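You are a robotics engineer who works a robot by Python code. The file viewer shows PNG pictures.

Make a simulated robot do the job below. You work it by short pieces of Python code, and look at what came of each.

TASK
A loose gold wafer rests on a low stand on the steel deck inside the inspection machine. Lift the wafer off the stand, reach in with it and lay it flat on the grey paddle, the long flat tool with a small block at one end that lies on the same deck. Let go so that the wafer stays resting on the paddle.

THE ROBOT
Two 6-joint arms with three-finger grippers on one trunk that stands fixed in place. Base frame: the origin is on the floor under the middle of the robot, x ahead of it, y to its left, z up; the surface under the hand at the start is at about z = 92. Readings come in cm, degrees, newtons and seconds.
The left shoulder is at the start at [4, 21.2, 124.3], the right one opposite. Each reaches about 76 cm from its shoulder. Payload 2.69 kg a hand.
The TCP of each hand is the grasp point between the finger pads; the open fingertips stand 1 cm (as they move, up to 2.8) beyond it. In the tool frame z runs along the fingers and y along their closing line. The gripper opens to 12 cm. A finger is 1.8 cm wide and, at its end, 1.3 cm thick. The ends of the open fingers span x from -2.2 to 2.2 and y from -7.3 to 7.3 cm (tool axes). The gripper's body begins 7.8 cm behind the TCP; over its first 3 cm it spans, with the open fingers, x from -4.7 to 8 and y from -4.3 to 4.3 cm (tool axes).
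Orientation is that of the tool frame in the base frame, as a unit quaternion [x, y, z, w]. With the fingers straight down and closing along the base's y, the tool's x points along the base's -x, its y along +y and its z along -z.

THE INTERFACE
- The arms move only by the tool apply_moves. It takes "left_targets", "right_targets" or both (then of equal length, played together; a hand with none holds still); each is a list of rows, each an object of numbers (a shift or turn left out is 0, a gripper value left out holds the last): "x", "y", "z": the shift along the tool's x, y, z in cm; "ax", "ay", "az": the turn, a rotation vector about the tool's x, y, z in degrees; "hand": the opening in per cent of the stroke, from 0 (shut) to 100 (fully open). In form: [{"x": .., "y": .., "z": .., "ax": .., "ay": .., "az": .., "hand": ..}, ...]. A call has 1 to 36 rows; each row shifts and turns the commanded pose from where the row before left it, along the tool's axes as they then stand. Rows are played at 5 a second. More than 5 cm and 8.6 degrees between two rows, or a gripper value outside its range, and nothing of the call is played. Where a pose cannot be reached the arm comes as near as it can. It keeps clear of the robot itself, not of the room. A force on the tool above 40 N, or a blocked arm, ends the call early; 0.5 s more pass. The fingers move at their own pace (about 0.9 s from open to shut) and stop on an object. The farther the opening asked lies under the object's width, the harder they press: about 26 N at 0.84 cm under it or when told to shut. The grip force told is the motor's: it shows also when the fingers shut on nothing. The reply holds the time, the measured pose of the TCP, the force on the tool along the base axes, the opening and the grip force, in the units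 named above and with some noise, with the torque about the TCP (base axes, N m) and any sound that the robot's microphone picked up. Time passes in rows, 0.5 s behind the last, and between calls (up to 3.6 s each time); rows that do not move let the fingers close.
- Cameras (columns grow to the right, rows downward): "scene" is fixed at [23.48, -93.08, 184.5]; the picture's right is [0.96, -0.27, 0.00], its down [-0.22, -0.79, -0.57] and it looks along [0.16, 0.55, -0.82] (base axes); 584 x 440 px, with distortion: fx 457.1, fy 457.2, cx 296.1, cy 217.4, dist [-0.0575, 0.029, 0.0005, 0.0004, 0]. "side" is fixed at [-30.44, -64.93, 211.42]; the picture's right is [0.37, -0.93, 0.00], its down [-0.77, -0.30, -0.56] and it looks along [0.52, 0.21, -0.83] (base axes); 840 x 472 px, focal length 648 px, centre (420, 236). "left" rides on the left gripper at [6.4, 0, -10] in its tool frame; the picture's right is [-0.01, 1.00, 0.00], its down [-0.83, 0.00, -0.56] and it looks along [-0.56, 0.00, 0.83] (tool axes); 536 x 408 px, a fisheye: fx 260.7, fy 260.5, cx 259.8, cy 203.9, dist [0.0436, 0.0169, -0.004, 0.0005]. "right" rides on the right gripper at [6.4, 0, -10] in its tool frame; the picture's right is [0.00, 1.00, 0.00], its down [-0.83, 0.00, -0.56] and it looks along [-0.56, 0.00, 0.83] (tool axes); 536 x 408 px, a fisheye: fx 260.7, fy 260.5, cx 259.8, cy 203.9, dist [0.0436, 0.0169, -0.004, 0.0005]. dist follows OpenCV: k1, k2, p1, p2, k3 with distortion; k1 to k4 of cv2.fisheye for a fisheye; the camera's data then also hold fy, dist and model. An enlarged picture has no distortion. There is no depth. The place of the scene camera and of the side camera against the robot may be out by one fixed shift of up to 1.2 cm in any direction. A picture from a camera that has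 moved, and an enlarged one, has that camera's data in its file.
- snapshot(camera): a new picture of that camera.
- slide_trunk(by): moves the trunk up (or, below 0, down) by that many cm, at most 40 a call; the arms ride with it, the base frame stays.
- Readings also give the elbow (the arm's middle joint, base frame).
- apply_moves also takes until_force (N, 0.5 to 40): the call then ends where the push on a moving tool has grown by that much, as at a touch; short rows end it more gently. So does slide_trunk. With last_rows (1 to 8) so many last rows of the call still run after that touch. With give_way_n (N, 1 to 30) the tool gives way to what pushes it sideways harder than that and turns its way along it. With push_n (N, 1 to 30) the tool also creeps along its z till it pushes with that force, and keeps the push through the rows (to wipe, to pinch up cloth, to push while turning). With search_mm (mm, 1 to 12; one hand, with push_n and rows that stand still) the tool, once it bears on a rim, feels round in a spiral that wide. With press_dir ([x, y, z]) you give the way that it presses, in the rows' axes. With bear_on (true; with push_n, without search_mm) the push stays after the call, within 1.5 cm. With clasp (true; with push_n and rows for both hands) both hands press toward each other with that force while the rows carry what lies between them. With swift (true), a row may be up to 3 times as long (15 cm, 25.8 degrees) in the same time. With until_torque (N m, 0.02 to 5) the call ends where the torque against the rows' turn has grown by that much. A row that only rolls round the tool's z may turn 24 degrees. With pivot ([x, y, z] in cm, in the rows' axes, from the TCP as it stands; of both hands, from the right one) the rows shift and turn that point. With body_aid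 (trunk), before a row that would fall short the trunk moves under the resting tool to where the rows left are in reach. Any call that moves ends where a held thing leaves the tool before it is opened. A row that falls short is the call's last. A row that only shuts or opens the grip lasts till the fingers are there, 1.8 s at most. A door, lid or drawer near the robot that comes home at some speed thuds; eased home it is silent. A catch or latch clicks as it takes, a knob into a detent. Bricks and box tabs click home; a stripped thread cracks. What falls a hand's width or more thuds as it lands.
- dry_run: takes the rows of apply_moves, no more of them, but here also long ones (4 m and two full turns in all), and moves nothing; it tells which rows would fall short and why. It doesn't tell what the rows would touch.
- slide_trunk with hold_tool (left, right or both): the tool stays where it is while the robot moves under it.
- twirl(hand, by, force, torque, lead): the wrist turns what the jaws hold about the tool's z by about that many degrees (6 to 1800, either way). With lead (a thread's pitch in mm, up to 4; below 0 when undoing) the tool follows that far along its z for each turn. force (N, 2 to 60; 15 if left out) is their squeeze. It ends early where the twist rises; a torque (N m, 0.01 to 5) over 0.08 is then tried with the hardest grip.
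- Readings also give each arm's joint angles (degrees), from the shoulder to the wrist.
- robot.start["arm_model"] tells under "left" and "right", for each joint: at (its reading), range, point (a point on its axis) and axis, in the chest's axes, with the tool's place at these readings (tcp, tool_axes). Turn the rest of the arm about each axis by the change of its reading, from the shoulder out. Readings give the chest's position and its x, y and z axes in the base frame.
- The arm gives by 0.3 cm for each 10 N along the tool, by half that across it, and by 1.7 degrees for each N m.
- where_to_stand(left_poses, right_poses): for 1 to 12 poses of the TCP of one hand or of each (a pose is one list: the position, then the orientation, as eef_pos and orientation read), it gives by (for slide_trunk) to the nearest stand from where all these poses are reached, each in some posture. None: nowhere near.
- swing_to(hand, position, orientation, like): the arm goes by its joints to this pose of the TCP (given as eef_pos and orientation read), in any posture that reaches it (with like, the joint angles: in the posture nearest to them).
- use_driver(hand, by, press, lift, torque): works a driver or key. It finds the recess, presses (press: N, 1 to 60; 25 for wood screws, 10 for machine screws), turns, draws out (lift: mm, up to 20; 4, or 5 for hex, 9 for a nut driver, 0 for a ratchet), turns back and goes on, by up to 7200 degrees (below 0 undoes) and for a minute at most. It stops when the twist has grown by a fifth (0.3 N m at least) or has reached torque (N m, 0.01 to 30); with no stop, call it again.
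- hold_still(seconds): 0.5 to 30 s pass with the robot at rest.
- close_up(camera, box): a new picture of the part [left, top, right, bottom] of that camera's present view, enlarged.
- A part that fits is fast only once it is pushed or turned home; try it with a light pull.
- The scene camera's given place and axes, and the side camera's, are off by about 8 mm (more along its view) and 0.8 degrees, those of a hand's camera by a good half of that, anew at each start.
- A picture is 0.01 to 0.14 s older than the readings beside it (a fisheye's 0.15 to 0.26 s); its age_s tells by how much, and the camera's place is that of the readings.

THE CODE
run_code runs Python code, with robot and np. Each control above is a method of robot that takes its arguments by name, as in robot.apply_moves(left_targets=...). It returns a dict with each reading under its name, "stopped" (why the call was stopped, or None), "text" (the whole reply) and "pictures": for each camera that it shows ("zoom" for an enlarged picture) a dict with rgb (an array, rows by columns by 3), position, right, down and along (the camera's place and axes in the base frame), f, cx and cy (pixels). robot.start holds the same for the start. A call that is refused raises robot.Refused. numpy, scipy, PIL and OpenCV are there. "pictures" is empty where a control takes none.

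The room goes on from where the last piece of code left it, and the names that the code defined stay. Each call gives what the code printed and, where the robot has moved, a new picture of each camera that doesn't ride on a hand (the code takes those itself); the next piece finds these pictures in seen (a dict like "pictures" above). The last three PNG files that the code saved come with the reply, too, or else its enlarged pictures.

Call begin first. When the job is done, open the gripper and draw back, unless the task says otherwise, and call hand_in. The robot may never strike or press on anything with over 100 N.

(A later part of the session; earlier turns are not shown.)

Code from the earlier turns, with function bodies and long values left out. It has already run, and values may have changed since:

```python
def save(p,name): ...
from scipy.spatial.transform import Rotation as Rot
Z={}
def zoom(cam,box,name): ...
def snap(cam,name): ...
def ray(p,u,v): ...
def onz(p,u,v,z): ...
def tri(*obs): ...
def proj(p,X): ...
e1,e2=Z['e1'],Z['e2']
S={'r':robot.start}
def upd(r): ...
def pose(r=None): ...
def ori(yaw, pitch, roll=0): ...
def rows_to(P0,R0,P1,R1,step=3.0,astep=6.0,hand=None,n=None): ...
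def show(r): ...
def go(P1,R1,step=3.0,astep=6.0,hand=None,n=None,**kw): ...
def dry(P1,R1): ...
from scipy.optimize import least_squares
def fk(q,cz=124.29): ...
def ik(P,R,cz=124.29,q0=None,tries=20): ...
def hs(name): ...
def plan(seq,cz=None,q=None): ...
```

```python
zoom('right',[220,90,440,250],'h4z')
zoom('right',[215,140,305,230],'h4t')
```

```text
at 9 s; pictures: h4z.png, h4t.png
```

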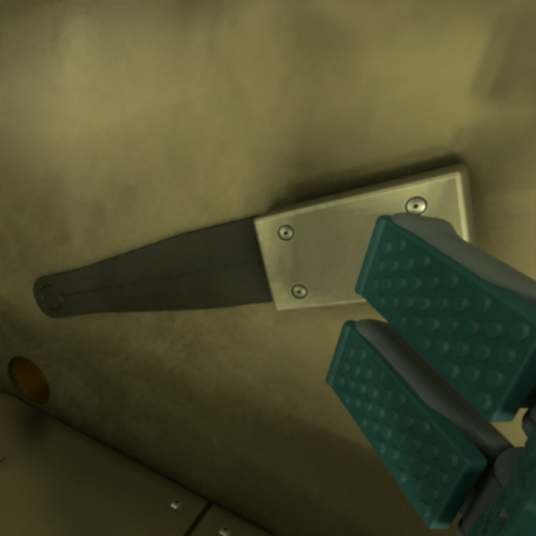

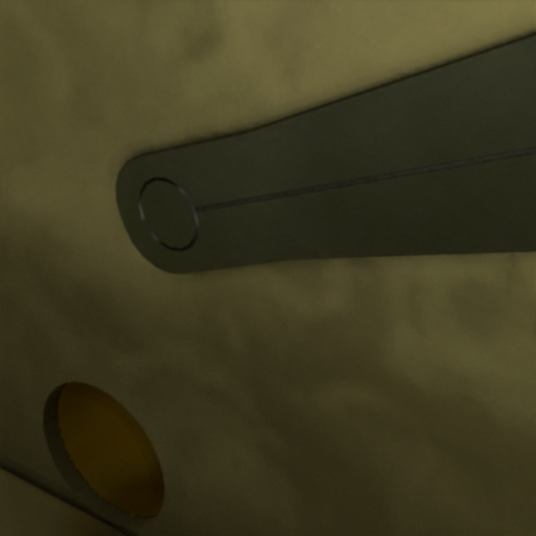

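```python
def h(U,V): return ((U+.5)/2-.5,(V+.5)/2-.5)
OBS={
's1':[('h2z',263,125),('h3z',317,73),('h1',*h(472,468))],
's2':[('h2z',272,218),('h3z',279,139),('h4z',299,291),('h1',*h(473,513))],
's3':[('h2z',212,222),('h3z',236,117),('h4z',286,232),('h1',*h(440,513))],
's4':[('h2z',197,129),('h3z',270,47),('h4z',416,206),('h1',*h(437,468))],
'ring':[('h2z',271,425),('h3z',185,268),('h4t',169,214)],
'grom':[('h2g',256,291),('h1',*h(459,327)),('h3',*h(659,72)),('c0',119,116)],
'dscr':[('h1',*h(834,221)),('h2',*h(959,3)),('c0',308,115)],
'cs1':[('h1',*h(641,574)),('h2',*h(737,484)),('h3z',420,314),('h4',*h(649,574))],
'cs2':[('h1',*h(622,594)),('h2',*h(710,513)),('h3z',378,326),('h4',*h(604,552))],
'cs3':[('h1',*h(865,305)),('h2',*h(1004,109)),('h3',*h(1052,333))],
'ds1':[('h2',*h(107,360)),('h3',*h(157,47))],
'ds2':[('h2',*h(132,369)),('h3',*h(179,70))],
'alc':[('h2',*h(305,573)),('h4',*h(355,81)),('h1',*h(291,619))],
}
for k,o in OBS.items(): print(k,tri(*[(Z[n],u,v) for n,u,v in o]))
plan([([40,-60,110],ori(-45,60,90)),([28,-56,110],ori(-55,55,90)),([20,-50,108],ori(-65,50,90))])
```

```text
s1 (array([ 47.97, -61.15,  91.98]), [0.08, 0.06, 0.05])
s2 (array([ 52.01, -62.7 ,  92.15]), [0.16, 0.04, 0.13, 0.09])
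s3 (array([ 51.15, -65.07,  92.16]), [0.18, 0.04, 0.17, 0.09])
s4 (array([ 46.95, -63.47,  92.14]), [0.13, 0.05, 0.21, 0.12])
ring (array([ 66.89, -69.35,  90.64]), [0.04, 0.09, 0.11])
grom (array([ 38.05, -57.97,  91.44]), [0.25, 0.07, 0.19, 0.18])
dscr (array([ 38.62, -34.26,  91.48]), [0.16, 0.24, 0.11])
cs1 (array([ 63.59, -52.17,  92.55]), [0.08, 0.14, 0.06, 0.01])
cs2 (array([ 66.07, -54.41,  92.41]), [0.06, 0.07, 0.09, 0.08])
cs3 (array([ 44.25, -32.79,  92.49]), [0.11, 0.08, 0.04])
ds1 (array([ 37.61, -87.96,  90.02]), [0.01, 0.01])
ds2 (array([ 39.16, -85.96,  90.46]), [0.03, 0.03])
alc (array([ 63.45, -90.25,  89.75]), [0.05, 0.22, 0.27])
[ 40. -60. 110.] q [-12. 109.   0.  88.  85. -58. -38.] emax 0.0 jump 14 elb [  9. -49. 133.] wr [ 32. -52. 129.]
[ 28. -56. 110.] q [  11.   90.    0.  114.   62. -105.  -14.] emax 6.0 jump 23 elb [  7. -50. 125.] wr [ 29. -43. 129.]
[ 20. -50. 108.] q [  -5.   96.    0.  144.   61. -115.   30.] emax 6.91 jump 11 elb [  7. -50. 127.] wr [ 23. -33. 124.]
at 9 s; pictures: none, as the robot has not moved
```

```python
e3=Z['e3']
print('blk top',tri((e2,361,342),(e3,340,331)))
print('table corner',tri((e2,555,248),(e3,494,438)))
print('check btn',tri((e2,160,465),(e3,238,279)))
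print('panel corner',tri((e2,236,389),(e3,341,293)),tri((e2,108,443),(e3,237,233)))
print('deck screws',tri((e2,284,335),(e3,409,299)),tri((e2,140,106),(e3,539,61)))
P,R=np.array([40,-60,112.]),ori(-45,55,90)
sols=ik(P,R,124.3,tries=30)
for q in sols: print(q.round(0),fk(q)[2][3],fk(q)[2][5])
```

```text
blk top (array([ 11.76, -70.06, 112.06]), [0.48, 0.48])
table corner (array([ 22.63, -83.54, 122.26]), [0.56, 0.56])
check btn (array([ -1.58, -54.73,  92.76]), [0.28, 0.28])
panel corner (array([  9.4 , -59.58,  92.68]), [0.4, 0.4]) (array([ -1.43, -48.66,  92.11]), [0.11, 0.11])
deck screws (array([ 16.79, -62.77,  94.18]), [0.33, 0.33]) (array([ 39.25, -36.27,  94.43]), [0.04, 0.04])
[ -3. 103.   0.  93.  75. -65. -35.] [  7.07 -49.68 130.79] [ 31.06 -51.07 130.05]
[  -3.  103.    0.   93. -105.   65.  145.] [  7.07 -49.69 130.77] [ 31.06 -51.07 130.05]
[ 26.  77.   0.  93.  53. -92. -48.] [  9.44 -49.68 119.62] [ 31.06 -51.07 130.05]
[  26.   77.    0.   93. -127.   92.  132.] [  9.44 -49.68 119.62] [ 31.06 -51.07 130.05]
at 9 s; pictures: none, as the robot has not moved
```

```python
go(P,R)
qa=np.array(S['r']['right_joint angles']);qb=sols[2]
for s in np.linspace(0,1,5): print(fk(qa+(qb-qa)*s)[0])
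q=qb
P0,R0=P,R
def plan2(P0,R0,q,seq,cz):
    P0=np.array(P0,float)
    for P,R in seq:
        P=np.array(P,float);dv=(R0.inv()*R).as_rotvec();emax=0;jump=0
        n=int(max(2,np.linalg.norm(P-P0)/2,np.degrees(np.linalg.norm(dv))/5))
        for s in np.linspace(0,1,n+1)[1:]:
            qn,e=ik(P0+(P-P0)*s,R0*Rot.from_rotvec(dv*s),cz,q0=q);emax=max(emax,e);jump=max(jump,np.abs(qn-q).max());q=qn
        J=fk(q,cz)[2]
        print(P,'q',q.round(0),'emax',round(emax,2),'jump',round(jump),'elb',J[3].round(0),'wr',J[5].round(0))
        P0,R0=P,R
    return q
q=plan2(P,R,qb,[([40,-60,106],ori(-48,25,90)),([30,-58,104],ori(-55,15,90))],124.3)
q=plan2([30,-58,104],ori(-55,15,90),q,[([30,-58,104],ori(-55,15,90)),([18,-50,104],ori(-60,10,90)),([15,-46,100],ori(-60,5,90)),([15,-46,95],ori(-60,0,90)),([19.5,-53,95],ori(-60,0,90))],134.3)
```

```text
stopped None P [ 39.54 -59.92 112.25] z [0.403, -0.407, -0.82] y [-0.583, 0.576, -0.572] F [-0.5, -0.7, -0.8] M [-0.02, 0.0, 0.04] w 12.01 gf 0.1 J [0.7, 100.9, 0.0, 94.8, 72.8, -68.3, -34.9] elb [6.92, -50.08, 130.18] chest 124.28
[ 39.59 -59.61 112.23]
[ 39.16 -60.41 112.24]
[ 39.08 -60.75 112.13]
[ 39.37 -60.61 112.  ]
[ 40.   -60.   111.99]
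[ 40. -60. 106.] q [-21.  90.   0. 112.  11. -68.  11.] emax 1.81 jump 19 elb [  7. -50. 123.] wr [ 28. -44. 115.]
[ 30. -58. 104.] q [-47.  90.   0. 127. -13. -97.  38.] emax 2.8 jump 6 elb [  6. -50. 122.] wr [ 20. -38. 107.]
[ 30. -58. 104.] q [-37.  60.   0. 113. -32. -72.  20.] emax 0.0 jump 30 elb [ -3. -46. 121.] wr [ 18. -41. 110.]
[ 18. -50. 104.] q [-54.  37.   0. 129. -60. -81.  18.] emax 0.0 jump 5 elb [-13. -39. 118.] wr [  7. -31. 108.]
[ 15. -46. 100.] q [-51.  16.   0. 117. -84. -68.  25.] emax 0.0 jump 8 elb [-16. -29. 115.] wr [  4. -27. 102.]
[ 15. -46.  95.] q [-43.  11.   0.  97. -97. -68.  40.] emax 0.0 jump 11 elb [-14. -27. 111.] wr [  4. -27.  95.]
[ 19.5 -53.   95. ] q [-36.  24.   0.  90. -85. -66.  39.] emax 0.0 jump 4 elb [-10. -33. 111.] wr [  8. -34.  95.]
at 11 s; pictures: scene, side
```

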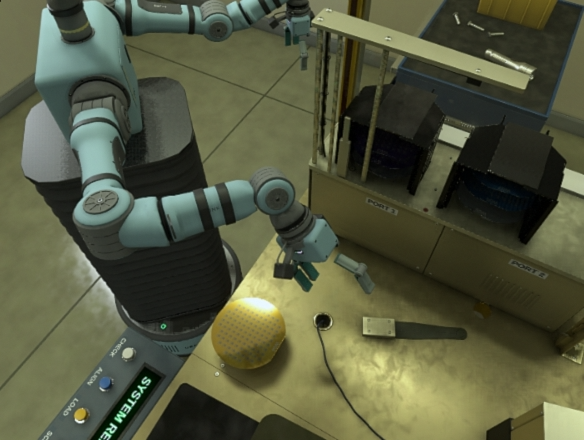

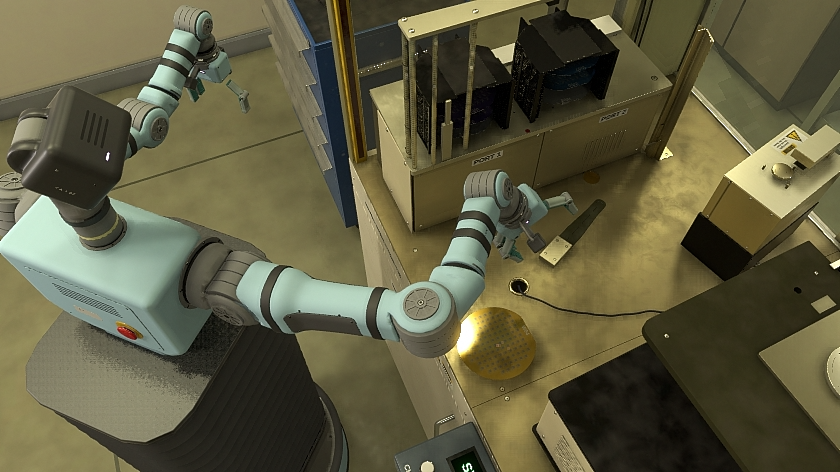

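```python
Pt,Rt=np.array([36,-58,110.]),ori(-50,20,90)
qt,e=ik(Pt,Rt,134.3,q0=np.array([-30,60,0,110,-20,-70,15.]));print(qt,e)
for s in np.linspace(0,1,9):
    p,r_,J=fk(qa+(qt-qa)*s,134.3);print(p,J[3],J[5])
snap('left','l0')
```

```text
[-41.94  89.99   0.   117.14  -8.94 -74.37  33.64] 0.1573753862588391
[ 39.59 -59.61 122.24] [  6.71 -49.91 139.89] [ 30.74 -50.66 140.33]
[ 38.81 -60.9  119.61] [  7.16 -50.03 138.93] [ 31.12 -49.64 136.93]
[ 38.13 -61.85 117.46] [  7.46 -50.14 137.93] [ 31.05 -48.58 133.57]
[ 37.6  -62.4  115.68] [  7.6  -50.23 136.93] [ 30.56 -47.51 130.33]
[ 37.21 -62.5  114.18] [  7.58 -50.31 135.93] [ 29.66 -46.42 127.24]
[ 36.93 -62.1  112.9 ] [  7.41 -50.37 134.97] [ 28.4  -45.33 124.37]
[ 36.69 -61.2  111.77] [  7.09 -50.41 134.05] [ 26.81 -44.22 121.75]
[ 36.44 -59.81 110.78] [  6.64 -50.43 133.21] [ 24.93 -43.12 119.42]
[ 36.08 -57.96 109.93] [  6.06 -50.44 132.45] [ 22.82 -42.02 117.41]
at 11 s; pictures: l0.png
```

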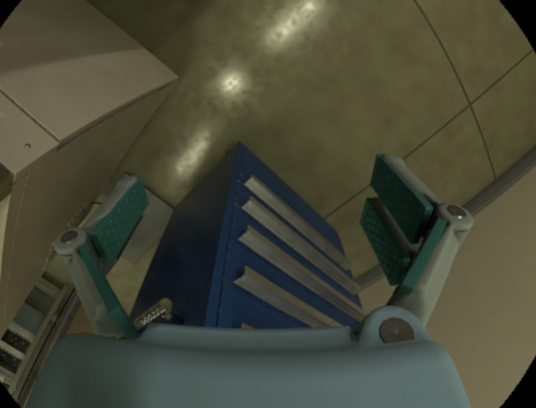

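```python
Pt,Rt=np.array([33,-56,108.]),ori(-55,10,90)
qt,e=ik(Pt,Rt,134.3,q0=np.array([-30,50,0,110,-30,-70,15.]));print(qt,e)
path=[fk(qa+(qt-qa)*s,134.3) for s in np.linspace(0,1,7)]
for p,r_,J in path: print(p,J[3],J[5])
if e<0.05 and min(p[0][2] for p in path)>104 and min(p[0][1] for p in path)>-70:
    upd(robot.apply_moves(right_targets=[dict(hand=40)]))
    show(upd(robot.slide_trunk(by=10)))
    r=upd(robot.swing_to(hand='right',position=Pt.tolist(),orientation=Rt.as_quat().tolist(),like=qt.tolist()));show(r)
    hs('h5')
```

```text
[-28.52  55.24   0.   117.35 -34.95 -76.09   9.14] 6.281468593302466e-11
[ 39.59 -59.61 122.24] [  6.71 -49.91 139.89] [ 30.74 -50.66 140.33]
[ 39.03 -61.15 117.11] [  6.89 -50.39 135.78] [ 30.86 -49.58 134.  ]
[ 38.4  -61.73 113.05] [  6.4  -50.36 131.69] [ 30.06 -47.98 128.12]
[ 37.64 -61.37 110.06] [  5.24 -49.81 127.76] [ 28.47 -45.95 122.86]
[ 36.59 -60.18 108.2 ] [  3.48 -48.75 124.13] [ 26.24 -43.58 118.35]
[ 35.09 -58.33 107.51] [  1.18 -47.21 120.94] [ 23.54 -40.97 114.66]
[ 33. -56. 108.] [ -1.54 -45.21 118.29] [ 20.55 -38.22 111.83]
stopped None P [ 39.78 -59.84 122.21] z [0.399, -0.407, -0.822] y [-0.585, 0.577, -0.57] F [0.1, 0.7, 0.1] M [0.06, 0.01, -0.01] w 4.78 gf 0.0 J [-0.6, 102.1, 0.0, 94.4, 73.7, -67.0, -34.6] elb [6.79, -50.05, 140.33] chest 134.2
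stopped None P [ 33.14 -55.94 107.94] z [0.568, -0.805, -0.172] y [-0.096, 0.143, -0.985] F [0.7, 0.2, 0.5] M [0.0, -0.03, -0.01] w 4.78 gf 0.1 J [-28.7, 55.2, 0.0, 117.6, -35.2, -76.1, 9.4] elb [-1.38, -45.31, 118.24] chest 134.19
at 17 s; pictures: scene, side, h5.png
```

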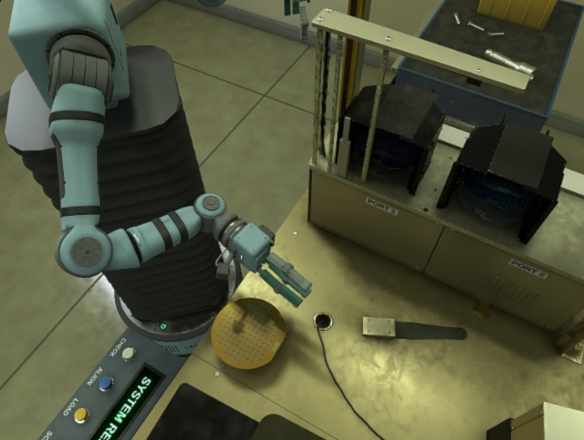

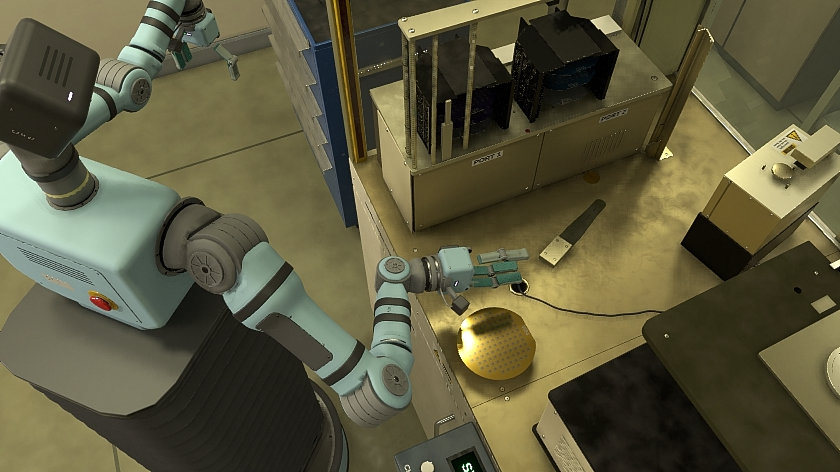

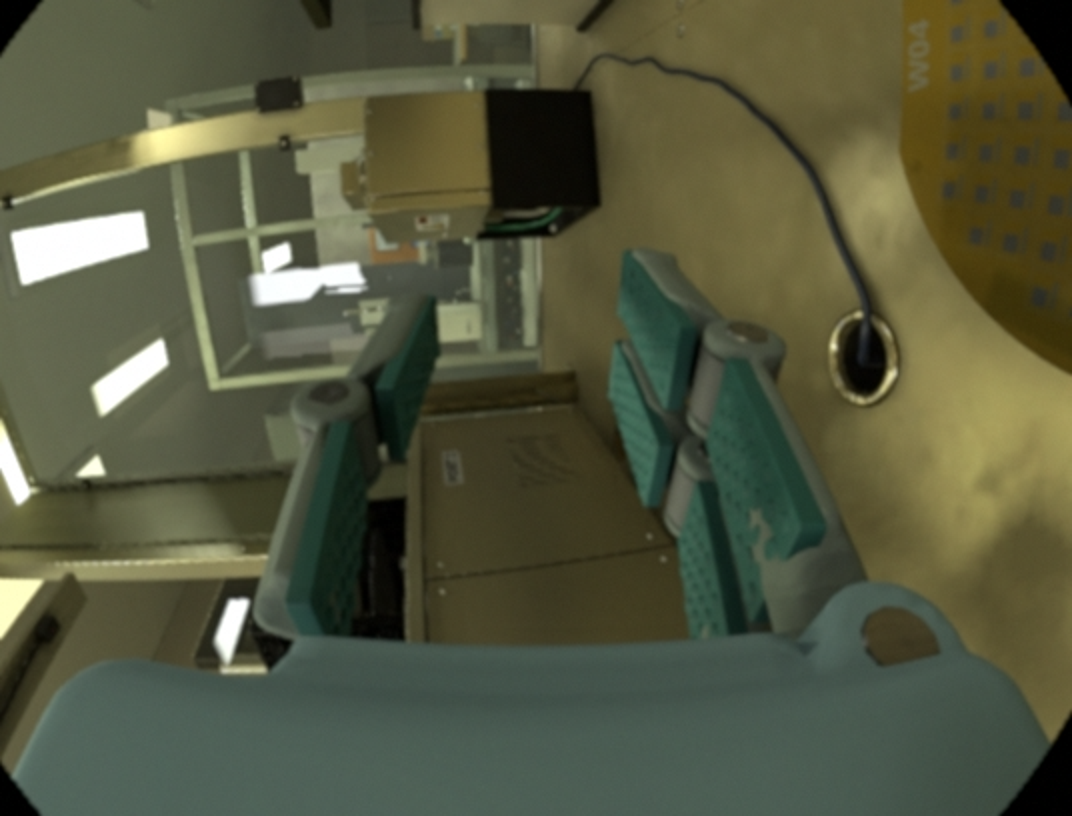

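```python
print(onz(Z['h1'],*h(330,226),95), onz(Z['h1'],*h(490,60),95),onz(Z['h1'],*h(171,70),95))
for P,R in [([20,-52,104],ori(-60,8,90)),([16,-48,101],ori(-60,4,90)),([15,-47,96],ori(-60,0,90)),([14,-49,96],ori(-50,0,90)),([14,-49,96],ori(-45,0,90))]:
    plan([(P,R)]);dry(P,R)
```

```text
[ 29.14 -60.83  95.  ] [ 24.9  -50.75  95.  ] [ 18.29 -64.87  95.  ]
[ 20. -52. 104.] q [-50.  41.   0. 124. -58. -81.  20.] emax 0.0 jump 4 elb [-11. -41. 118.] wr [  9. -33. 107.]
every row is in reach
[ 16. -48. 101.] q [-51.  22.   0. 118. -79. -71.  25.] emax 0.0 jump 5 elb [-15. -32. 115.] wr [  5. -29. 103.]
every row is in reach
[ 15. -47.  96.] q [-45.  14.   0. 100. -94. -68.  38.] emax 0.0 jump 6 elb [-14. -28. 112.] wr [  4. -28.  96.]
every row is in reach
[ 14. -49.  96.] q [-51.  22.   0.  96. -98. -65.  51.] emax 0.0 jump 6 elb [-15. -32. 115.] wr [ -0. -32.  96.]
every row is in reach
[ 14. -49.  96.] q [ -52.   24.    0.   94. -103.  -63.   57.] emax 0.0 jump 7 elb [-16. -33. 116.] wr [ -2. -33.  96.]
every row is in reach
at 17 s; pictures: scene, side
```

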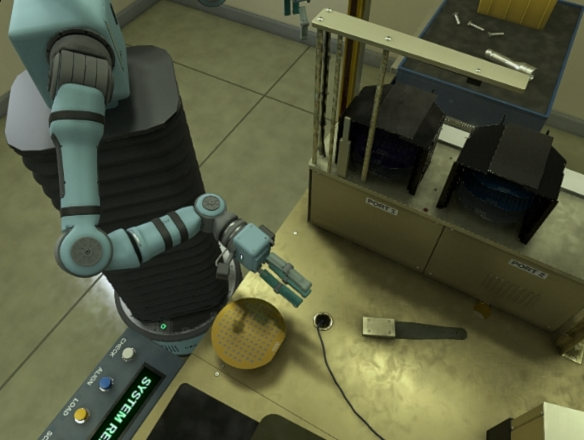

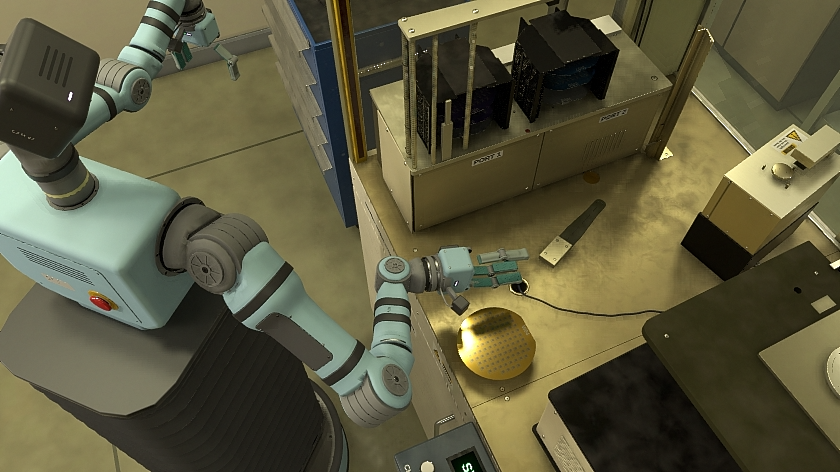

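```python
go([19,-52,105],ori(-58,10,90)); hs('h6'); zoom('right',[290,40,510,260],'h6z')
go([14,-48,102],ori(-55,5,90)); hs('h7')
```

```text
stopped None P [ 18.52 -52.15 105.19] z [0.521, -0.835, -0.176] y [-0.093, 0.149, -0.984] F [0.6, 0.3, -0.5] M [0.04, 0.02, 0.07] w 4.78 gf 0.1 J [-58.3, 49.4, 0.0, 129.1, -54.3, -85.8, 26.0] elb [-10.71, -43.58, 121.93] chest 134.19
stopped None P [ 14.14 -47.9  101.85] z [0.567, -0.82, -0.085] y [-0.05, 0.069, -0.996] F [0.5, 0.2, 0.6] M [-0.01, -0.03, -0.03] w 4.78 gf 0.0 J [-58.8, 26.1, 0.0, 119.6, -80.8, -70.3, 31.1] elb [-16.98, -33.86, 118.17] chest 134.2
at 21 s; pictures: scene, side, h6.png, h6z.png, h7.png
```

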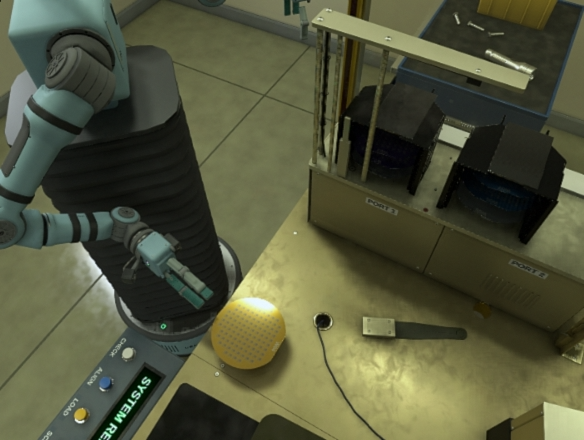

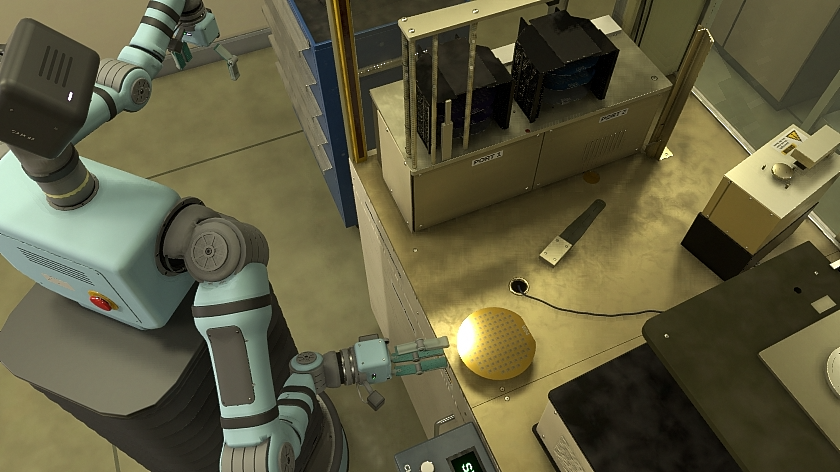

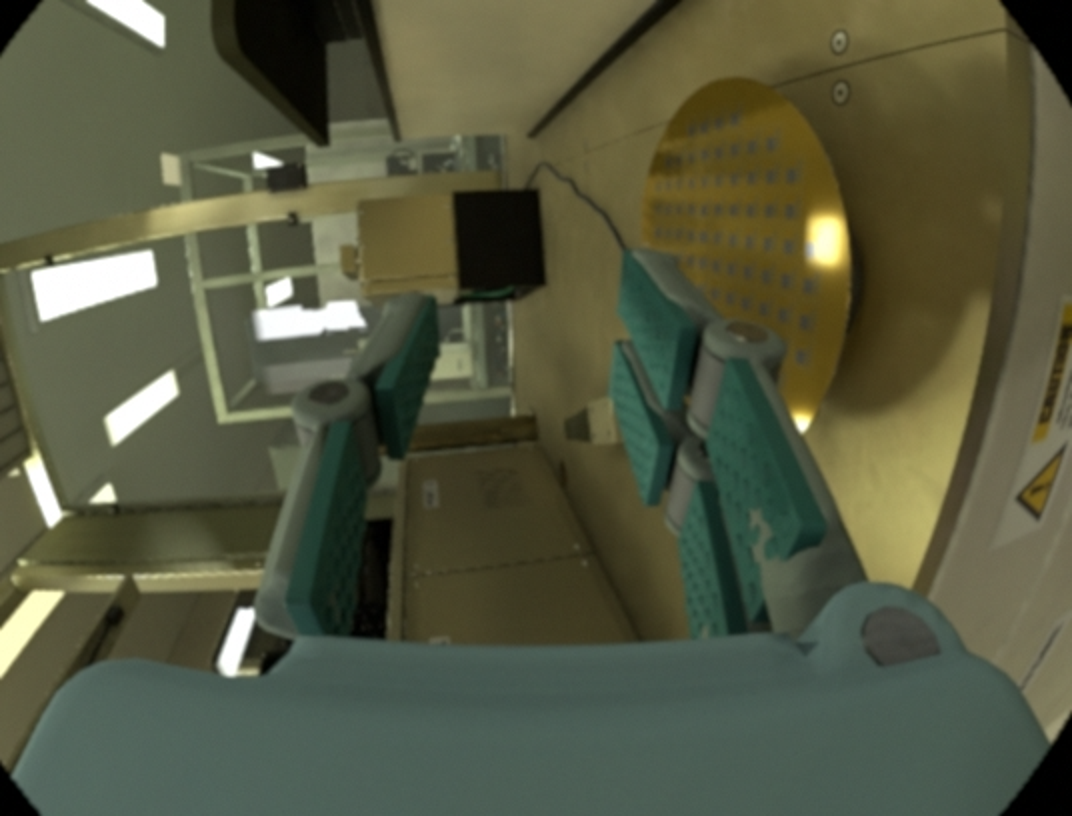

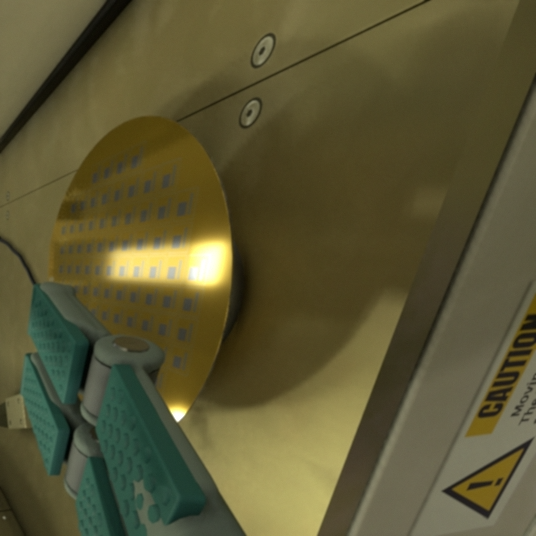

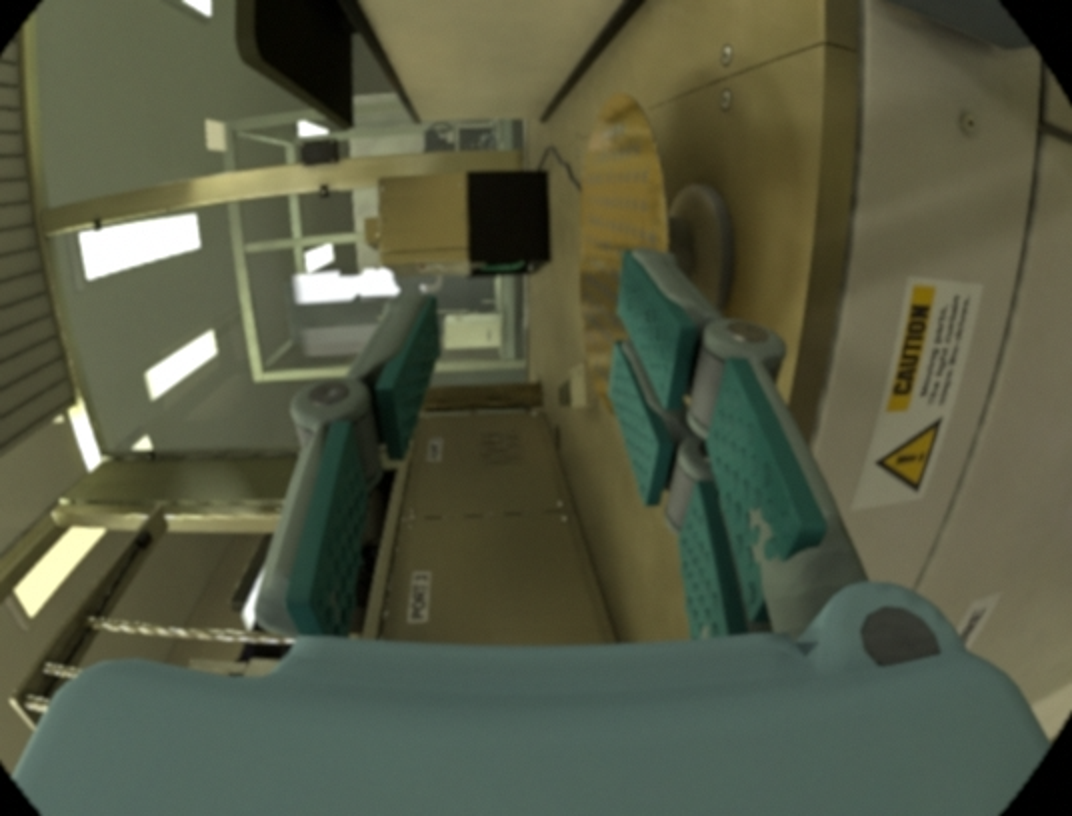

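```python
zoom('right',[260,10,440,190],'h7z')
go([13.5,-47.2,96.5],ori(-55,0,90),step=2); hs('h8'); zoom('right',[180,20,380,220],'h8z')
```

```text
stopped None P [ 13.62 -47.15  96.33] z [0.574, -0.819, 0.009] y [0.0, -0.01, -1.0] F [0.8, 1.1, 0.0] M [-0.04, -0.01, -0.04] w 4.78 gf 0.1 J [-49.1, 16.1, 0.0, 98.9, -98.4, -66.7, 44.9] elb [-15.5, -29.11, 113.8] chest 134.23
at 22 s; pictures: scene, side, h7z.png, h8.png, h8z.png
```

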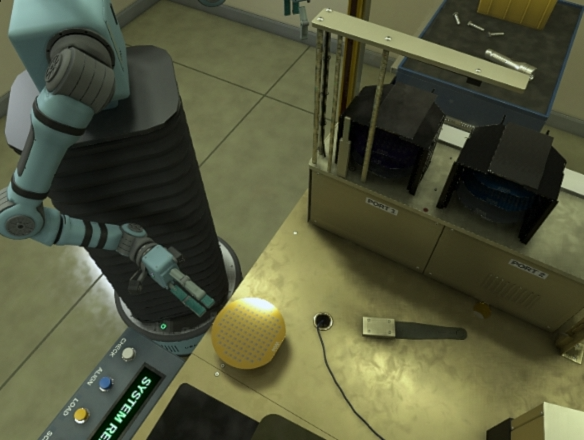

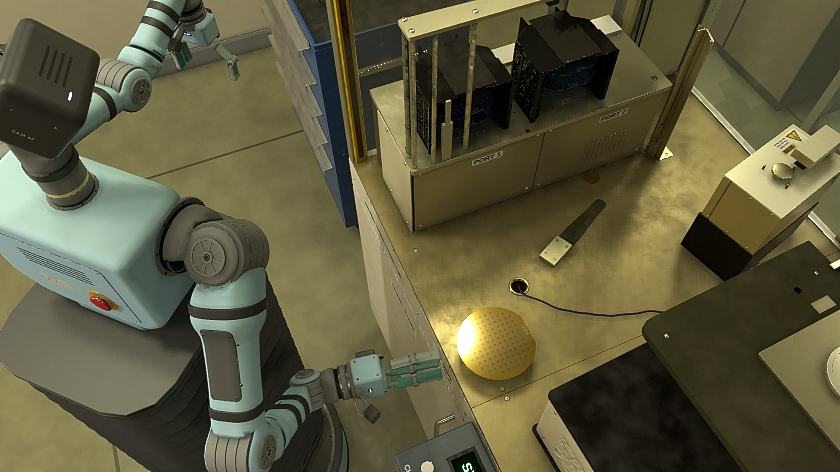

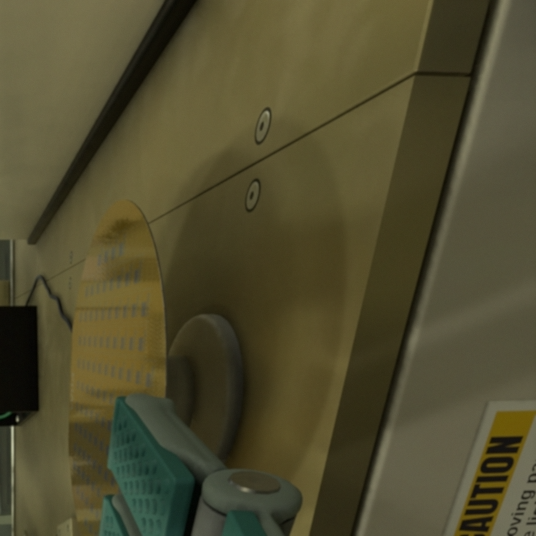

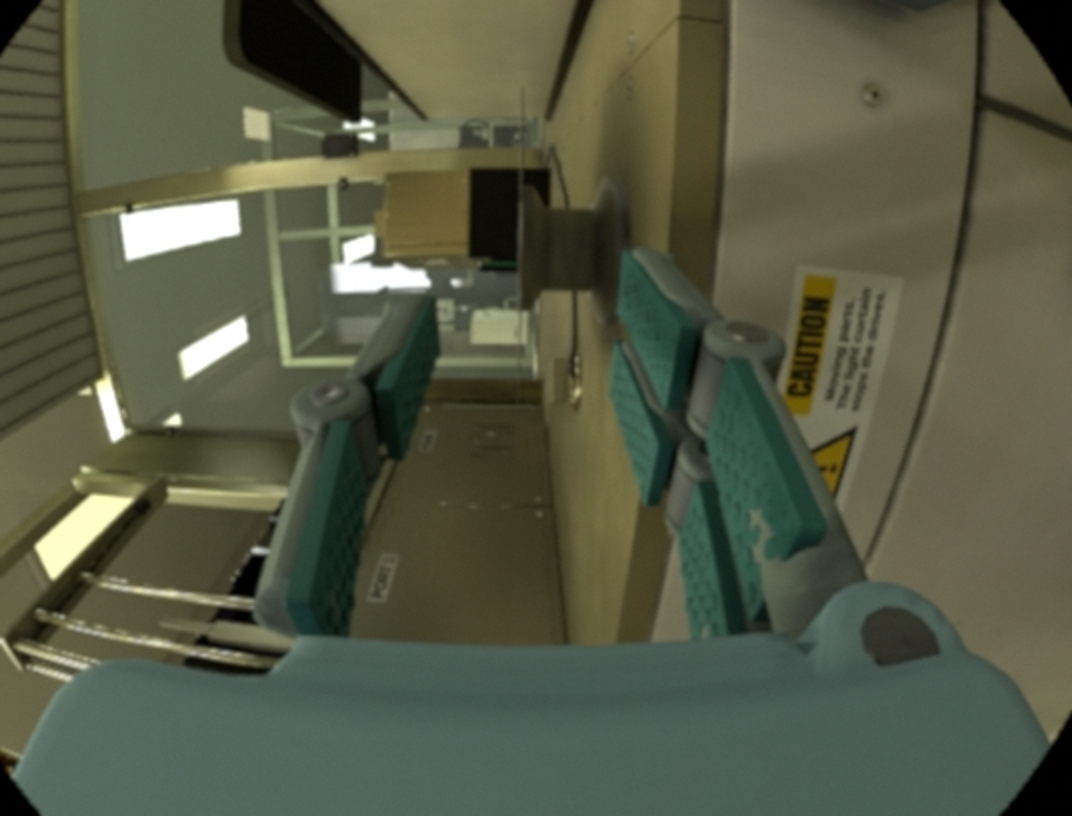

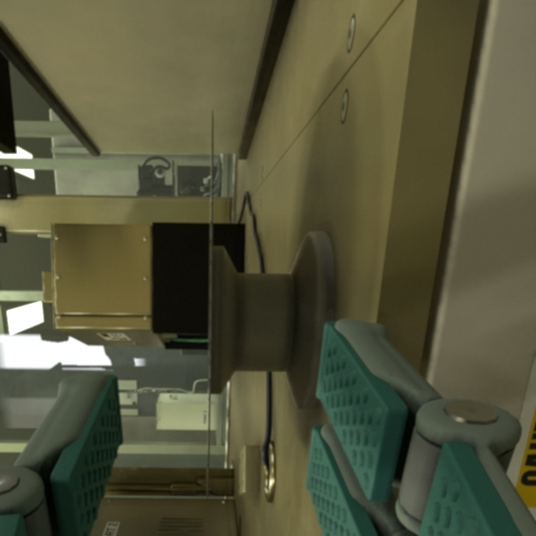

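```python
OBS['sc1']=[('h6z',250,112),('h7z',253,195),('h8z',345,106),('waf_sc',155,351),('waf_si',429,429)]
OBS['sc2']=[('h6z',263,50),('h7z',263,125),('h8z',351,33),('waf_sc',134,383),('waf_si',448,465)]
OBS['seam']=[('h6',*h(1007,29)),('h7z',417,72),('h8',*h(680,16)),('waf_sc',43,306)]
OBS['grom']+=[('h5',*h(863,357)),('h8z',269,470),('waf_sc',523,187),('waf_si',495,28)]
OBS['s1']+=[('pad_sc',77,167),('pad_si',272,314)];OBS['s2']+=[('pad_sc',161,173),('pad_si',322,259)]
OBS['s3']+=[('pad_sc',163,218),('pad_si',362,286)];OBS['s4']+=[('pad_sc',78,212),('pad_si',312,341)]
OBS['ring']+=[('pad_sc',456,224),('pad_si',503,104)]
OBS['cs1']+=[('h5',*h(663,559)),('h6',*h(584,563)),('h7',*h(563,519)),('h8',*h(539,514)),('pad_si',193,38)]
OBS['cs2']+=[('h5',*h(649,536)),('h6',*h(577,547)),('h7',*h(560,504)),('h8',*h(538,499)),('pad_si',244,20)]
OBS['alc']+=[('h5',*h(599,205)),('h6',*h(546,285)),('h7z',38,410),('e2',578,95)]
OBS['ds2']+=[('h5',*h(681,30)),('h7z',71,287)]
OBS['ds1']+=[('h7z',71,257)]
OBS['dscr']+=[('e2',140,106),('e3',539,61)]
OBS['f1']=[('waf_sc',386,240),('waf_si',505,146),('h5',*h(901,158))]
def grp(n):
    if n in('c0',): return 'c0'
    if n[0]=='h': return n[:2] if not n[2:3].isdigit() else n[:3]
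    return 'scene' if abs(Z[n]['position'][2]-184.5)<1 else 'side'
# nominal camera in tool frame, from a picture and its readings
def camR(p): 
    A=np.stack([p['right'],p['down'],p['along']],1);u,_,vt=np.linalg.svd(A);return u@vt
BASE={'c0':Z['c0']}
def corr(p,g,par):
    q={k:v for k,v in p.items() if k!='rgb'}
    R=camR(p);o=np.array(p['position'],float)
    if g in('scene','side'):
        d=par[g];R=Rot.from_rotvec(np.radians(d[3:])).as_matrix()@R;o=o+d[:3]
    else:
        Rb=camR(Z[g]) if g in Z else R
        he=par['he'];Rw=Rot.from_rotvec(Rb@np.radians(he[3:])).as_matrix()
        o=o+Rb@he[:3];R=Rw@R
        d=par.get(g,np.zeros(6));R=Rot.from_rotvec(np.radians(d[3:])).as_matrix()@R;o=o+d[:3]
    q['position']=o;q['right'],q['down'],q['along']=R.T
    return q
def BA(flat=('sc1','sc2','seam','dscr','ds1','ds2','alc')):
    G=['he']+sorted({grp(n) for o in OBS.values() for n,_,_ in o});names=list(OBS)
    X0=np.array([tri(*[(Z[n],u,v) for n,u,v in OBS[k]])[0] for k in names])
    sig=np.concatenate([[.4]*3+[.45]*3 if g=='he' else [.9]*3+[.8]*3 if g in('scene','side') else [.08]*3+[.2]*3 for g in G])
    pics=sorted({n for o in OBS.values() for n,_,_ in o})
    def un(x): return {g:x[6*i:6*i+6] for i,g in enumerate(G)},x[6*len(G):].reshape(-1,3)
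    def res(x):
        par,X=un(x);out=[x[:6*len(G)]/sig];C={n:corr(Z[n],grp(n),par) for n in pics}
        for k,Xk in zip(names,X):
            for n,u,v in OBS[k]:
                out.append((proj(C[n],Xk)[0]-[u,v])/(0.7 if 'model' in Z[n] else 1.2))
        zs=np.array([X[names.index(k),2] for k in flat]);out.append((zs-zs.mean())/0.08)
        return np.concatenate(out)
    s=least_squares(res,np.r_[np.zeros(6*len(G)),X0.ravel()],loss='soft_l1',max_nfev=25)
    par,X=un(s.x);print('cost',s.cost,len(s.fun))
    return par,dict(zip(names,X))
PAR,PT=BA()
for k,v in PAR.items(): print(k,v)
for k,v in PT.items(): print(k,v,[ (n,round(float(np.linalg.norm(proj(corr(Z[n],grp(n),PAR),v)[0]-[u,w])),1)) for n,u,w in OBS[k]])
```

```text
cost 25.605936605783974 265
he [-0.18  0.63  0.13  0.13  0.19 -0.18]
c0 [-0.   -0.01  0.01 -0.06  0.    0.01]
h1 [ 0.04  0.01  0.02  0.02 -0.11 -0.17]
h2 [-0.05 -0.04  0.03  0.02  0.09  0.12]
h3 [-0.01  0.02 -0.05  0.02  0.07  0.01]
h4 [ 0.03  0.02 -0.02  0.01 -0.    0.07]
h5 [-0.01 -0.04  0.02  0.03 -0.05  0.07]
h6 [ 0.04  0.   -0.07  0.17  0.07 -0.08]
h7 [-0.02  0.02 -0.   -0.1  -0.03 -0.09]
h8 [-0.01  0.01  0.04 -0.08  0.    0.06]
scene [-0.36 -0.14  0.31  0.07  0.23  0.13]
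side [-0.18  0.08  0.05  0.5   0.54  0.28]
s1 [ 47.65 -61.05  93.45] [('h2z', 0.6), ('h3z', 0.3), ('h1', 0.4), ('pad_sc', 0.1), ('pad_si', 0.5)]
s2 [ 51.7  -62.51  93.43] [('h2z', 0.3), ('h3z', 0.3), ('h4z', 0.3), ('h1', 0.7), ('pad_sc', 0.0), ('pad_si', 0.9)]
s3 [ 50.88 -64.77  93.44] [('h2z', 0.6), ('h3z', 0.1), ('h4z', 0.4), ('h1', 0.6), ('pad_sc', 0.1), ('pad_si', 0.2)]
s4 [ 46.85 -63.3   93.4 ] [('h2z', 0.4), ('h3z', 0.4), ('h4z', 0.2), ('h1', 0.6), ('pad_sc', 0.1), ('pad_si', 0.1)]
ring [ 65.59 -68.73  92.2 ] [('h2z', 0.8), ('h3z', 1.6), ('h4t', 0.6), ('pad_sc', 0.5), ('pad_si', 1.4)]
grom [ 38.45 -58.09  92.  ] [('h2g', 0.9), ('h1', 0.2), ('h3', 0.9), ('c0', 0.2), ('h5', 0.2), ('h8z', 1.1), ('waf_sc', 1.5), ('waf_si', 0.6)]
dscr [ 38.98 -34.53  91.88] [('h1', 0.6), ('h2', 0.4), ('c0', 0.1), ('e2', 2.2), ('e3', 0.9)]
cs1 [ 62.77 -52.39  93.72] [('h1', 0.5), ('h2', 0.2), ('h3z', 0.6), ('h4', 0.4), ('h5', 0.4), ('h6', 0.2), ('h7', 0.3), ('h8', 0.2), ('pad_si', 0.5)]
cs2 [ 64.98 -54.56  93.7 ] [('h1', 0.5), ('h2', 0.3), ('h3z', 0.5), ('h4', 0.9), ('h5', 0.2), ('h6', 0.3), ('h7', 0.3), ('h8', 0.1), ('pad_si', 1.0)]
cs3 [ 44.24 -33.58  93.47] [('h1', 0.1), ('h2', 0.4), ('h3', 0.5)]
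ds1 [ 37.92 -86.23  91.9 ] [('h2', 0.3), ('h3', 0.4), ('h7z', 0.2)]
ds2 [ 39.45 -84.78  91.89] [('h2', 0.3), ('h3', 0.3), ('h5', 0.5), ('h7z', 4.1)]
alc [ 61.87 -87.87  91.94] [('h2', 0.6), ('h4', 0.6), ('h1', 0.7), ('h5', 0.9), ('h6', 0.2), ('h7z', 0.5), ('e2', 0.8)]
sc1 [ 15.96 -61.68  91.9 ] [('h6z', 0.8), ('h7z', 0.2), ('h8z', 0.5), ('waf_sc', 0.1), ('waf_si', 0.4)]
sc2 [ 14.54 -63.08  91.92] [('h6z', 0.2), ('h7z', 0.6), ('h8z', 0.3), ('waf_sc', 0.2), ('waf_si', 0.7)]
seam [ 10.3  -57.42  91.89] [('h6', 0.5), ('h7z', 0.3), ('h8', 0.1), ('waf_sc', 0.6)]
f1 [ 29.67 -60.67  96.34] [('waf_sc', 1.2), ('waf_si', 2.7), ('h5', 0.6)]
at 22 s; pictures: none, as the robot has not moved
```

```python
def C(n): return corr(Z[n],grp(n),PAR)
print('cam h8',C('h8z')['position'], [onz(C('h8z'),u,v,0)[2] for u,v in [(212,112)]], [ray(C('h8z'),u,v)[1] for u,v in [(212.5,112),(210,495)]])
def circ(P,r=None):
    P=np.array(P)[:,:2]
    s=least_squares(lambda x:np.linalg.norm(P-x[:2],axis=1)-(r or x[2]),np.r_[P.mean(0),7.5]);return s.x,np.abs(s.fun).max()
print(circ([onz(C('waf_sc'),u,v,96.35) for u,v in [(114,235),(258,100),(387,218),(245,362),(150,143),(150,322),(350,138)]]))
print(circ([onz(C('waf_si'),u,v,96.35) for u,v in [(250,238),(395,106),(561,262),(418,392)]]))
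print(circ([onz(C('h1'),*h(u,v),96.35) for u,v in [(171,70),(490,60),(335,226),(440,176),(205,172)]]))
print(circ([onz(C('h6z'),u,v,96.35) for u,v in [(145,115),(233,265),(50,250),(190,408),(212,165),(82,160)]]))
print(circ([onz(C('h7z'),u,v,96.35) for u,v in [(130,200),(167,350),(70,400),(155,245)]]))
print('flat',onz(C('waf_sc'),386,240,96.35),onz(C('waf_sc'),332,334,96.35))
s1,s2,s3,s4=[PT[k] for k in('s1','s2','s3','s4')]
ax=PT['ring']-(s1+s2+s3+s4)/4;ax[2]=0;ax/=np.linalg.norm(ax);nl=np.array([-ax[1],ax[0],0]);print('axis',ax,np.degrees(np.arctan2(ax[1],ax[0])))
B0=(onz(C('h2z'),199,243,93.4)+onz(C('h2z'),293,238,93.4))/2;B0[2]=92.2;print('block front mid',B0)
def pad(X): d=np.array(X)-B0;return np.array([d@ax,d@nl,X[2]])
for u,v in [(186,172),(260,177),(380,195),(455,199),(486,224),(465,250),(380,246),(262,247),(187,242)]: print((u,v),pad(onz(C('pad_sc'),u,v,92.2)))
for u,v in [(52,153),(184,162),(186,234),(54,226)]: print((u,v),pad(onz(C('pad_sc'),u,v,93.4)))
print('ring',pad(PT['ring']))
print('deck edge',[onz(C('h7z'),u,v,91.9) for u,v in [(417,72),(310,535)]], onz(C('h6z'),318,535,91.9))
```

```text
cam h8 [  2.99 -42.16  96.51] [np.float64(0.0)] [array([ 0.56, -0.83, -0.  ]), array([ 0.93, -0.37, -0.01])]
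(array([ 22.62, -57.68,   7.52]), np.float64(0.15614182531444243))
(array([ 22.74, -57.82,   7.57]), np.float64(0.004055880200969142))
(array([ 22.69, -57.97,   7.47]), np.float64(0.08559969283050695))
(array([ 22.68, -57.97,   7.51]), np.float64(0.15727192213894536))
(array([ 22.47, -57.98,   7.27]), np.float64(0.035030916318524064))
flat [ 29.63 -60.62  96.35] [ 25.54 -64.84  96.35]
axis [ 0.94 -0.34  0.  ] -19.653084877300948
block front mid [ 52.34 -63.96  92.2 ]
(186, 172) [ 0.44  1.81 92.2 ]
(260, 177) [ 4.26  1.8  92.2 ]
(380, 195) [10.36  1.24 92.2 ]
(455, 199) [14.2   1.29 92.2 ]
(486, 224) [15.59  0.04 92.2 ]
(465, 250) [14.33 -1.42 92.2 ]
(380, 246) [10.05 -1.5  92.2 ]
(262, 247) [ 4.07 -1.97 92.2 ]
(187, 242) [ 0.28 -1.96 92.2 ]
(52, 153) [-6.66  1.87 93.4 ]
(184, 162) [ 0.13  1.84 93.4 ]
(186, 234) [ 0.02 -2.01 93.4 ]
(54, 226) [-6.61 -2.05 93.4 ]
ring [14.08 -0.04 92.2 ]
deck edge [array([ 10.3 , -57.41,  91.9 ]), array([ 18.28, -49.36,  91.9 ])] [ 21.91 -45.75  91.9 ]
at 22 s; pictures: none, as the robot has not moved
```

```python
print('panel',tri((C('e2'),236,389),(C('e3'),341,293)),tri((C('e2'),108,443),(C('e3'),237,233)),tri((C('e2'),160,465),(C('e3'),238,279)))
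WC=np.array([22.68,-57.9,96.45]);HD=np.array([np.cos(np.radians(-45)),np.sin(np.radians(-45)),0])
def avg(n=4):
    rs=[upd(robot.hold_still(seconds=0.5)) for _ in range(n)]
    P=np.array([r['right_eef_pos'] for r in rs]);Rr=Rot.from_quat([r['right_orientation'] for r in rs]);Rm=Rr.mean()
    F=np.mean([r['right_ft_force'] for r in rs],0);Mo=np.mean([r['right_moment'] for r in rs],0)
    r=dict(rs[-1]);r['right_eef_pos']=P.mean(0);r['right_orientation']=Rm.as_quat();r['right_ft_force']=F;r['right_moment']=Mo.round(3).tolist();upd(r)
    z=Rm.apply([0,0,1]);x=Rm.apply([1,0,0])
    print('avg P',P.mean(0),'sd',P.std(0),'yaw %.2f pitch %.2f xtilt %.2f'%(np.degrees(np.arctan2(z[1],z[0])),-np.degrees(np.arcsin(z[2])),np.degrees(np.arcsin(x[2]))),'F',F,'M',r['right_moment'],'w',r['right_grip_width'],'gf',r['right_grip_force'])
    return P.mean(0),Rm
avg()
go(WC-13*HD,ori(-45,0,90),step=1.5,astep=3)
upd(robot.apply_moves(right_targets=[dict(hand=0)]));avg()
hs('h9');zoom('right',[190,90,340,240],'h9z')
```

```text
panel (array([  8.4 , -58.47,  90.72]), [0.06, 0.06]) (array([ -2.67, -47.46,  90.53]), [0.22, 0.22]) (array([ -2.8 , -53.64,  91.16]), [0.07, 0.07])
avg P [ 13.6  -47.16  96.36] sd [0. 0. 0.] yaw -54.85 pitch -0.08 xtilt 0.28 F [-0.08 -0.3   0.15] M [-0.008, 0.005, 0.0] w 4.78 gf 0.1
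stopped None P [ 13.46 -48.74  96.72] z [0.709, -0.705, -0.001] y [-0.001, -0.001, -1.0] F [-0.3, 0.4, 0.0] M [-0.01, 0.0, 0.01] w 4.78 gf 0.2 J [-54.1, 23.8, 0.0, 96.1, -102.4, -63.9, 56.4] elb [-16.01, -32.83, 116.4] chest 134.23
avg P [ 13.55 -48.69  96.56] sd [0. 0. 0.] yaw -44.85 pitch 0.03 xtilt 0.07 F [-0.12 -0.3   0.12] M [0.005, -0.005, -0.002] w 0.0 gf 20.9
at 29 s; pictures: scene, side, h9.png, h9z.png
```

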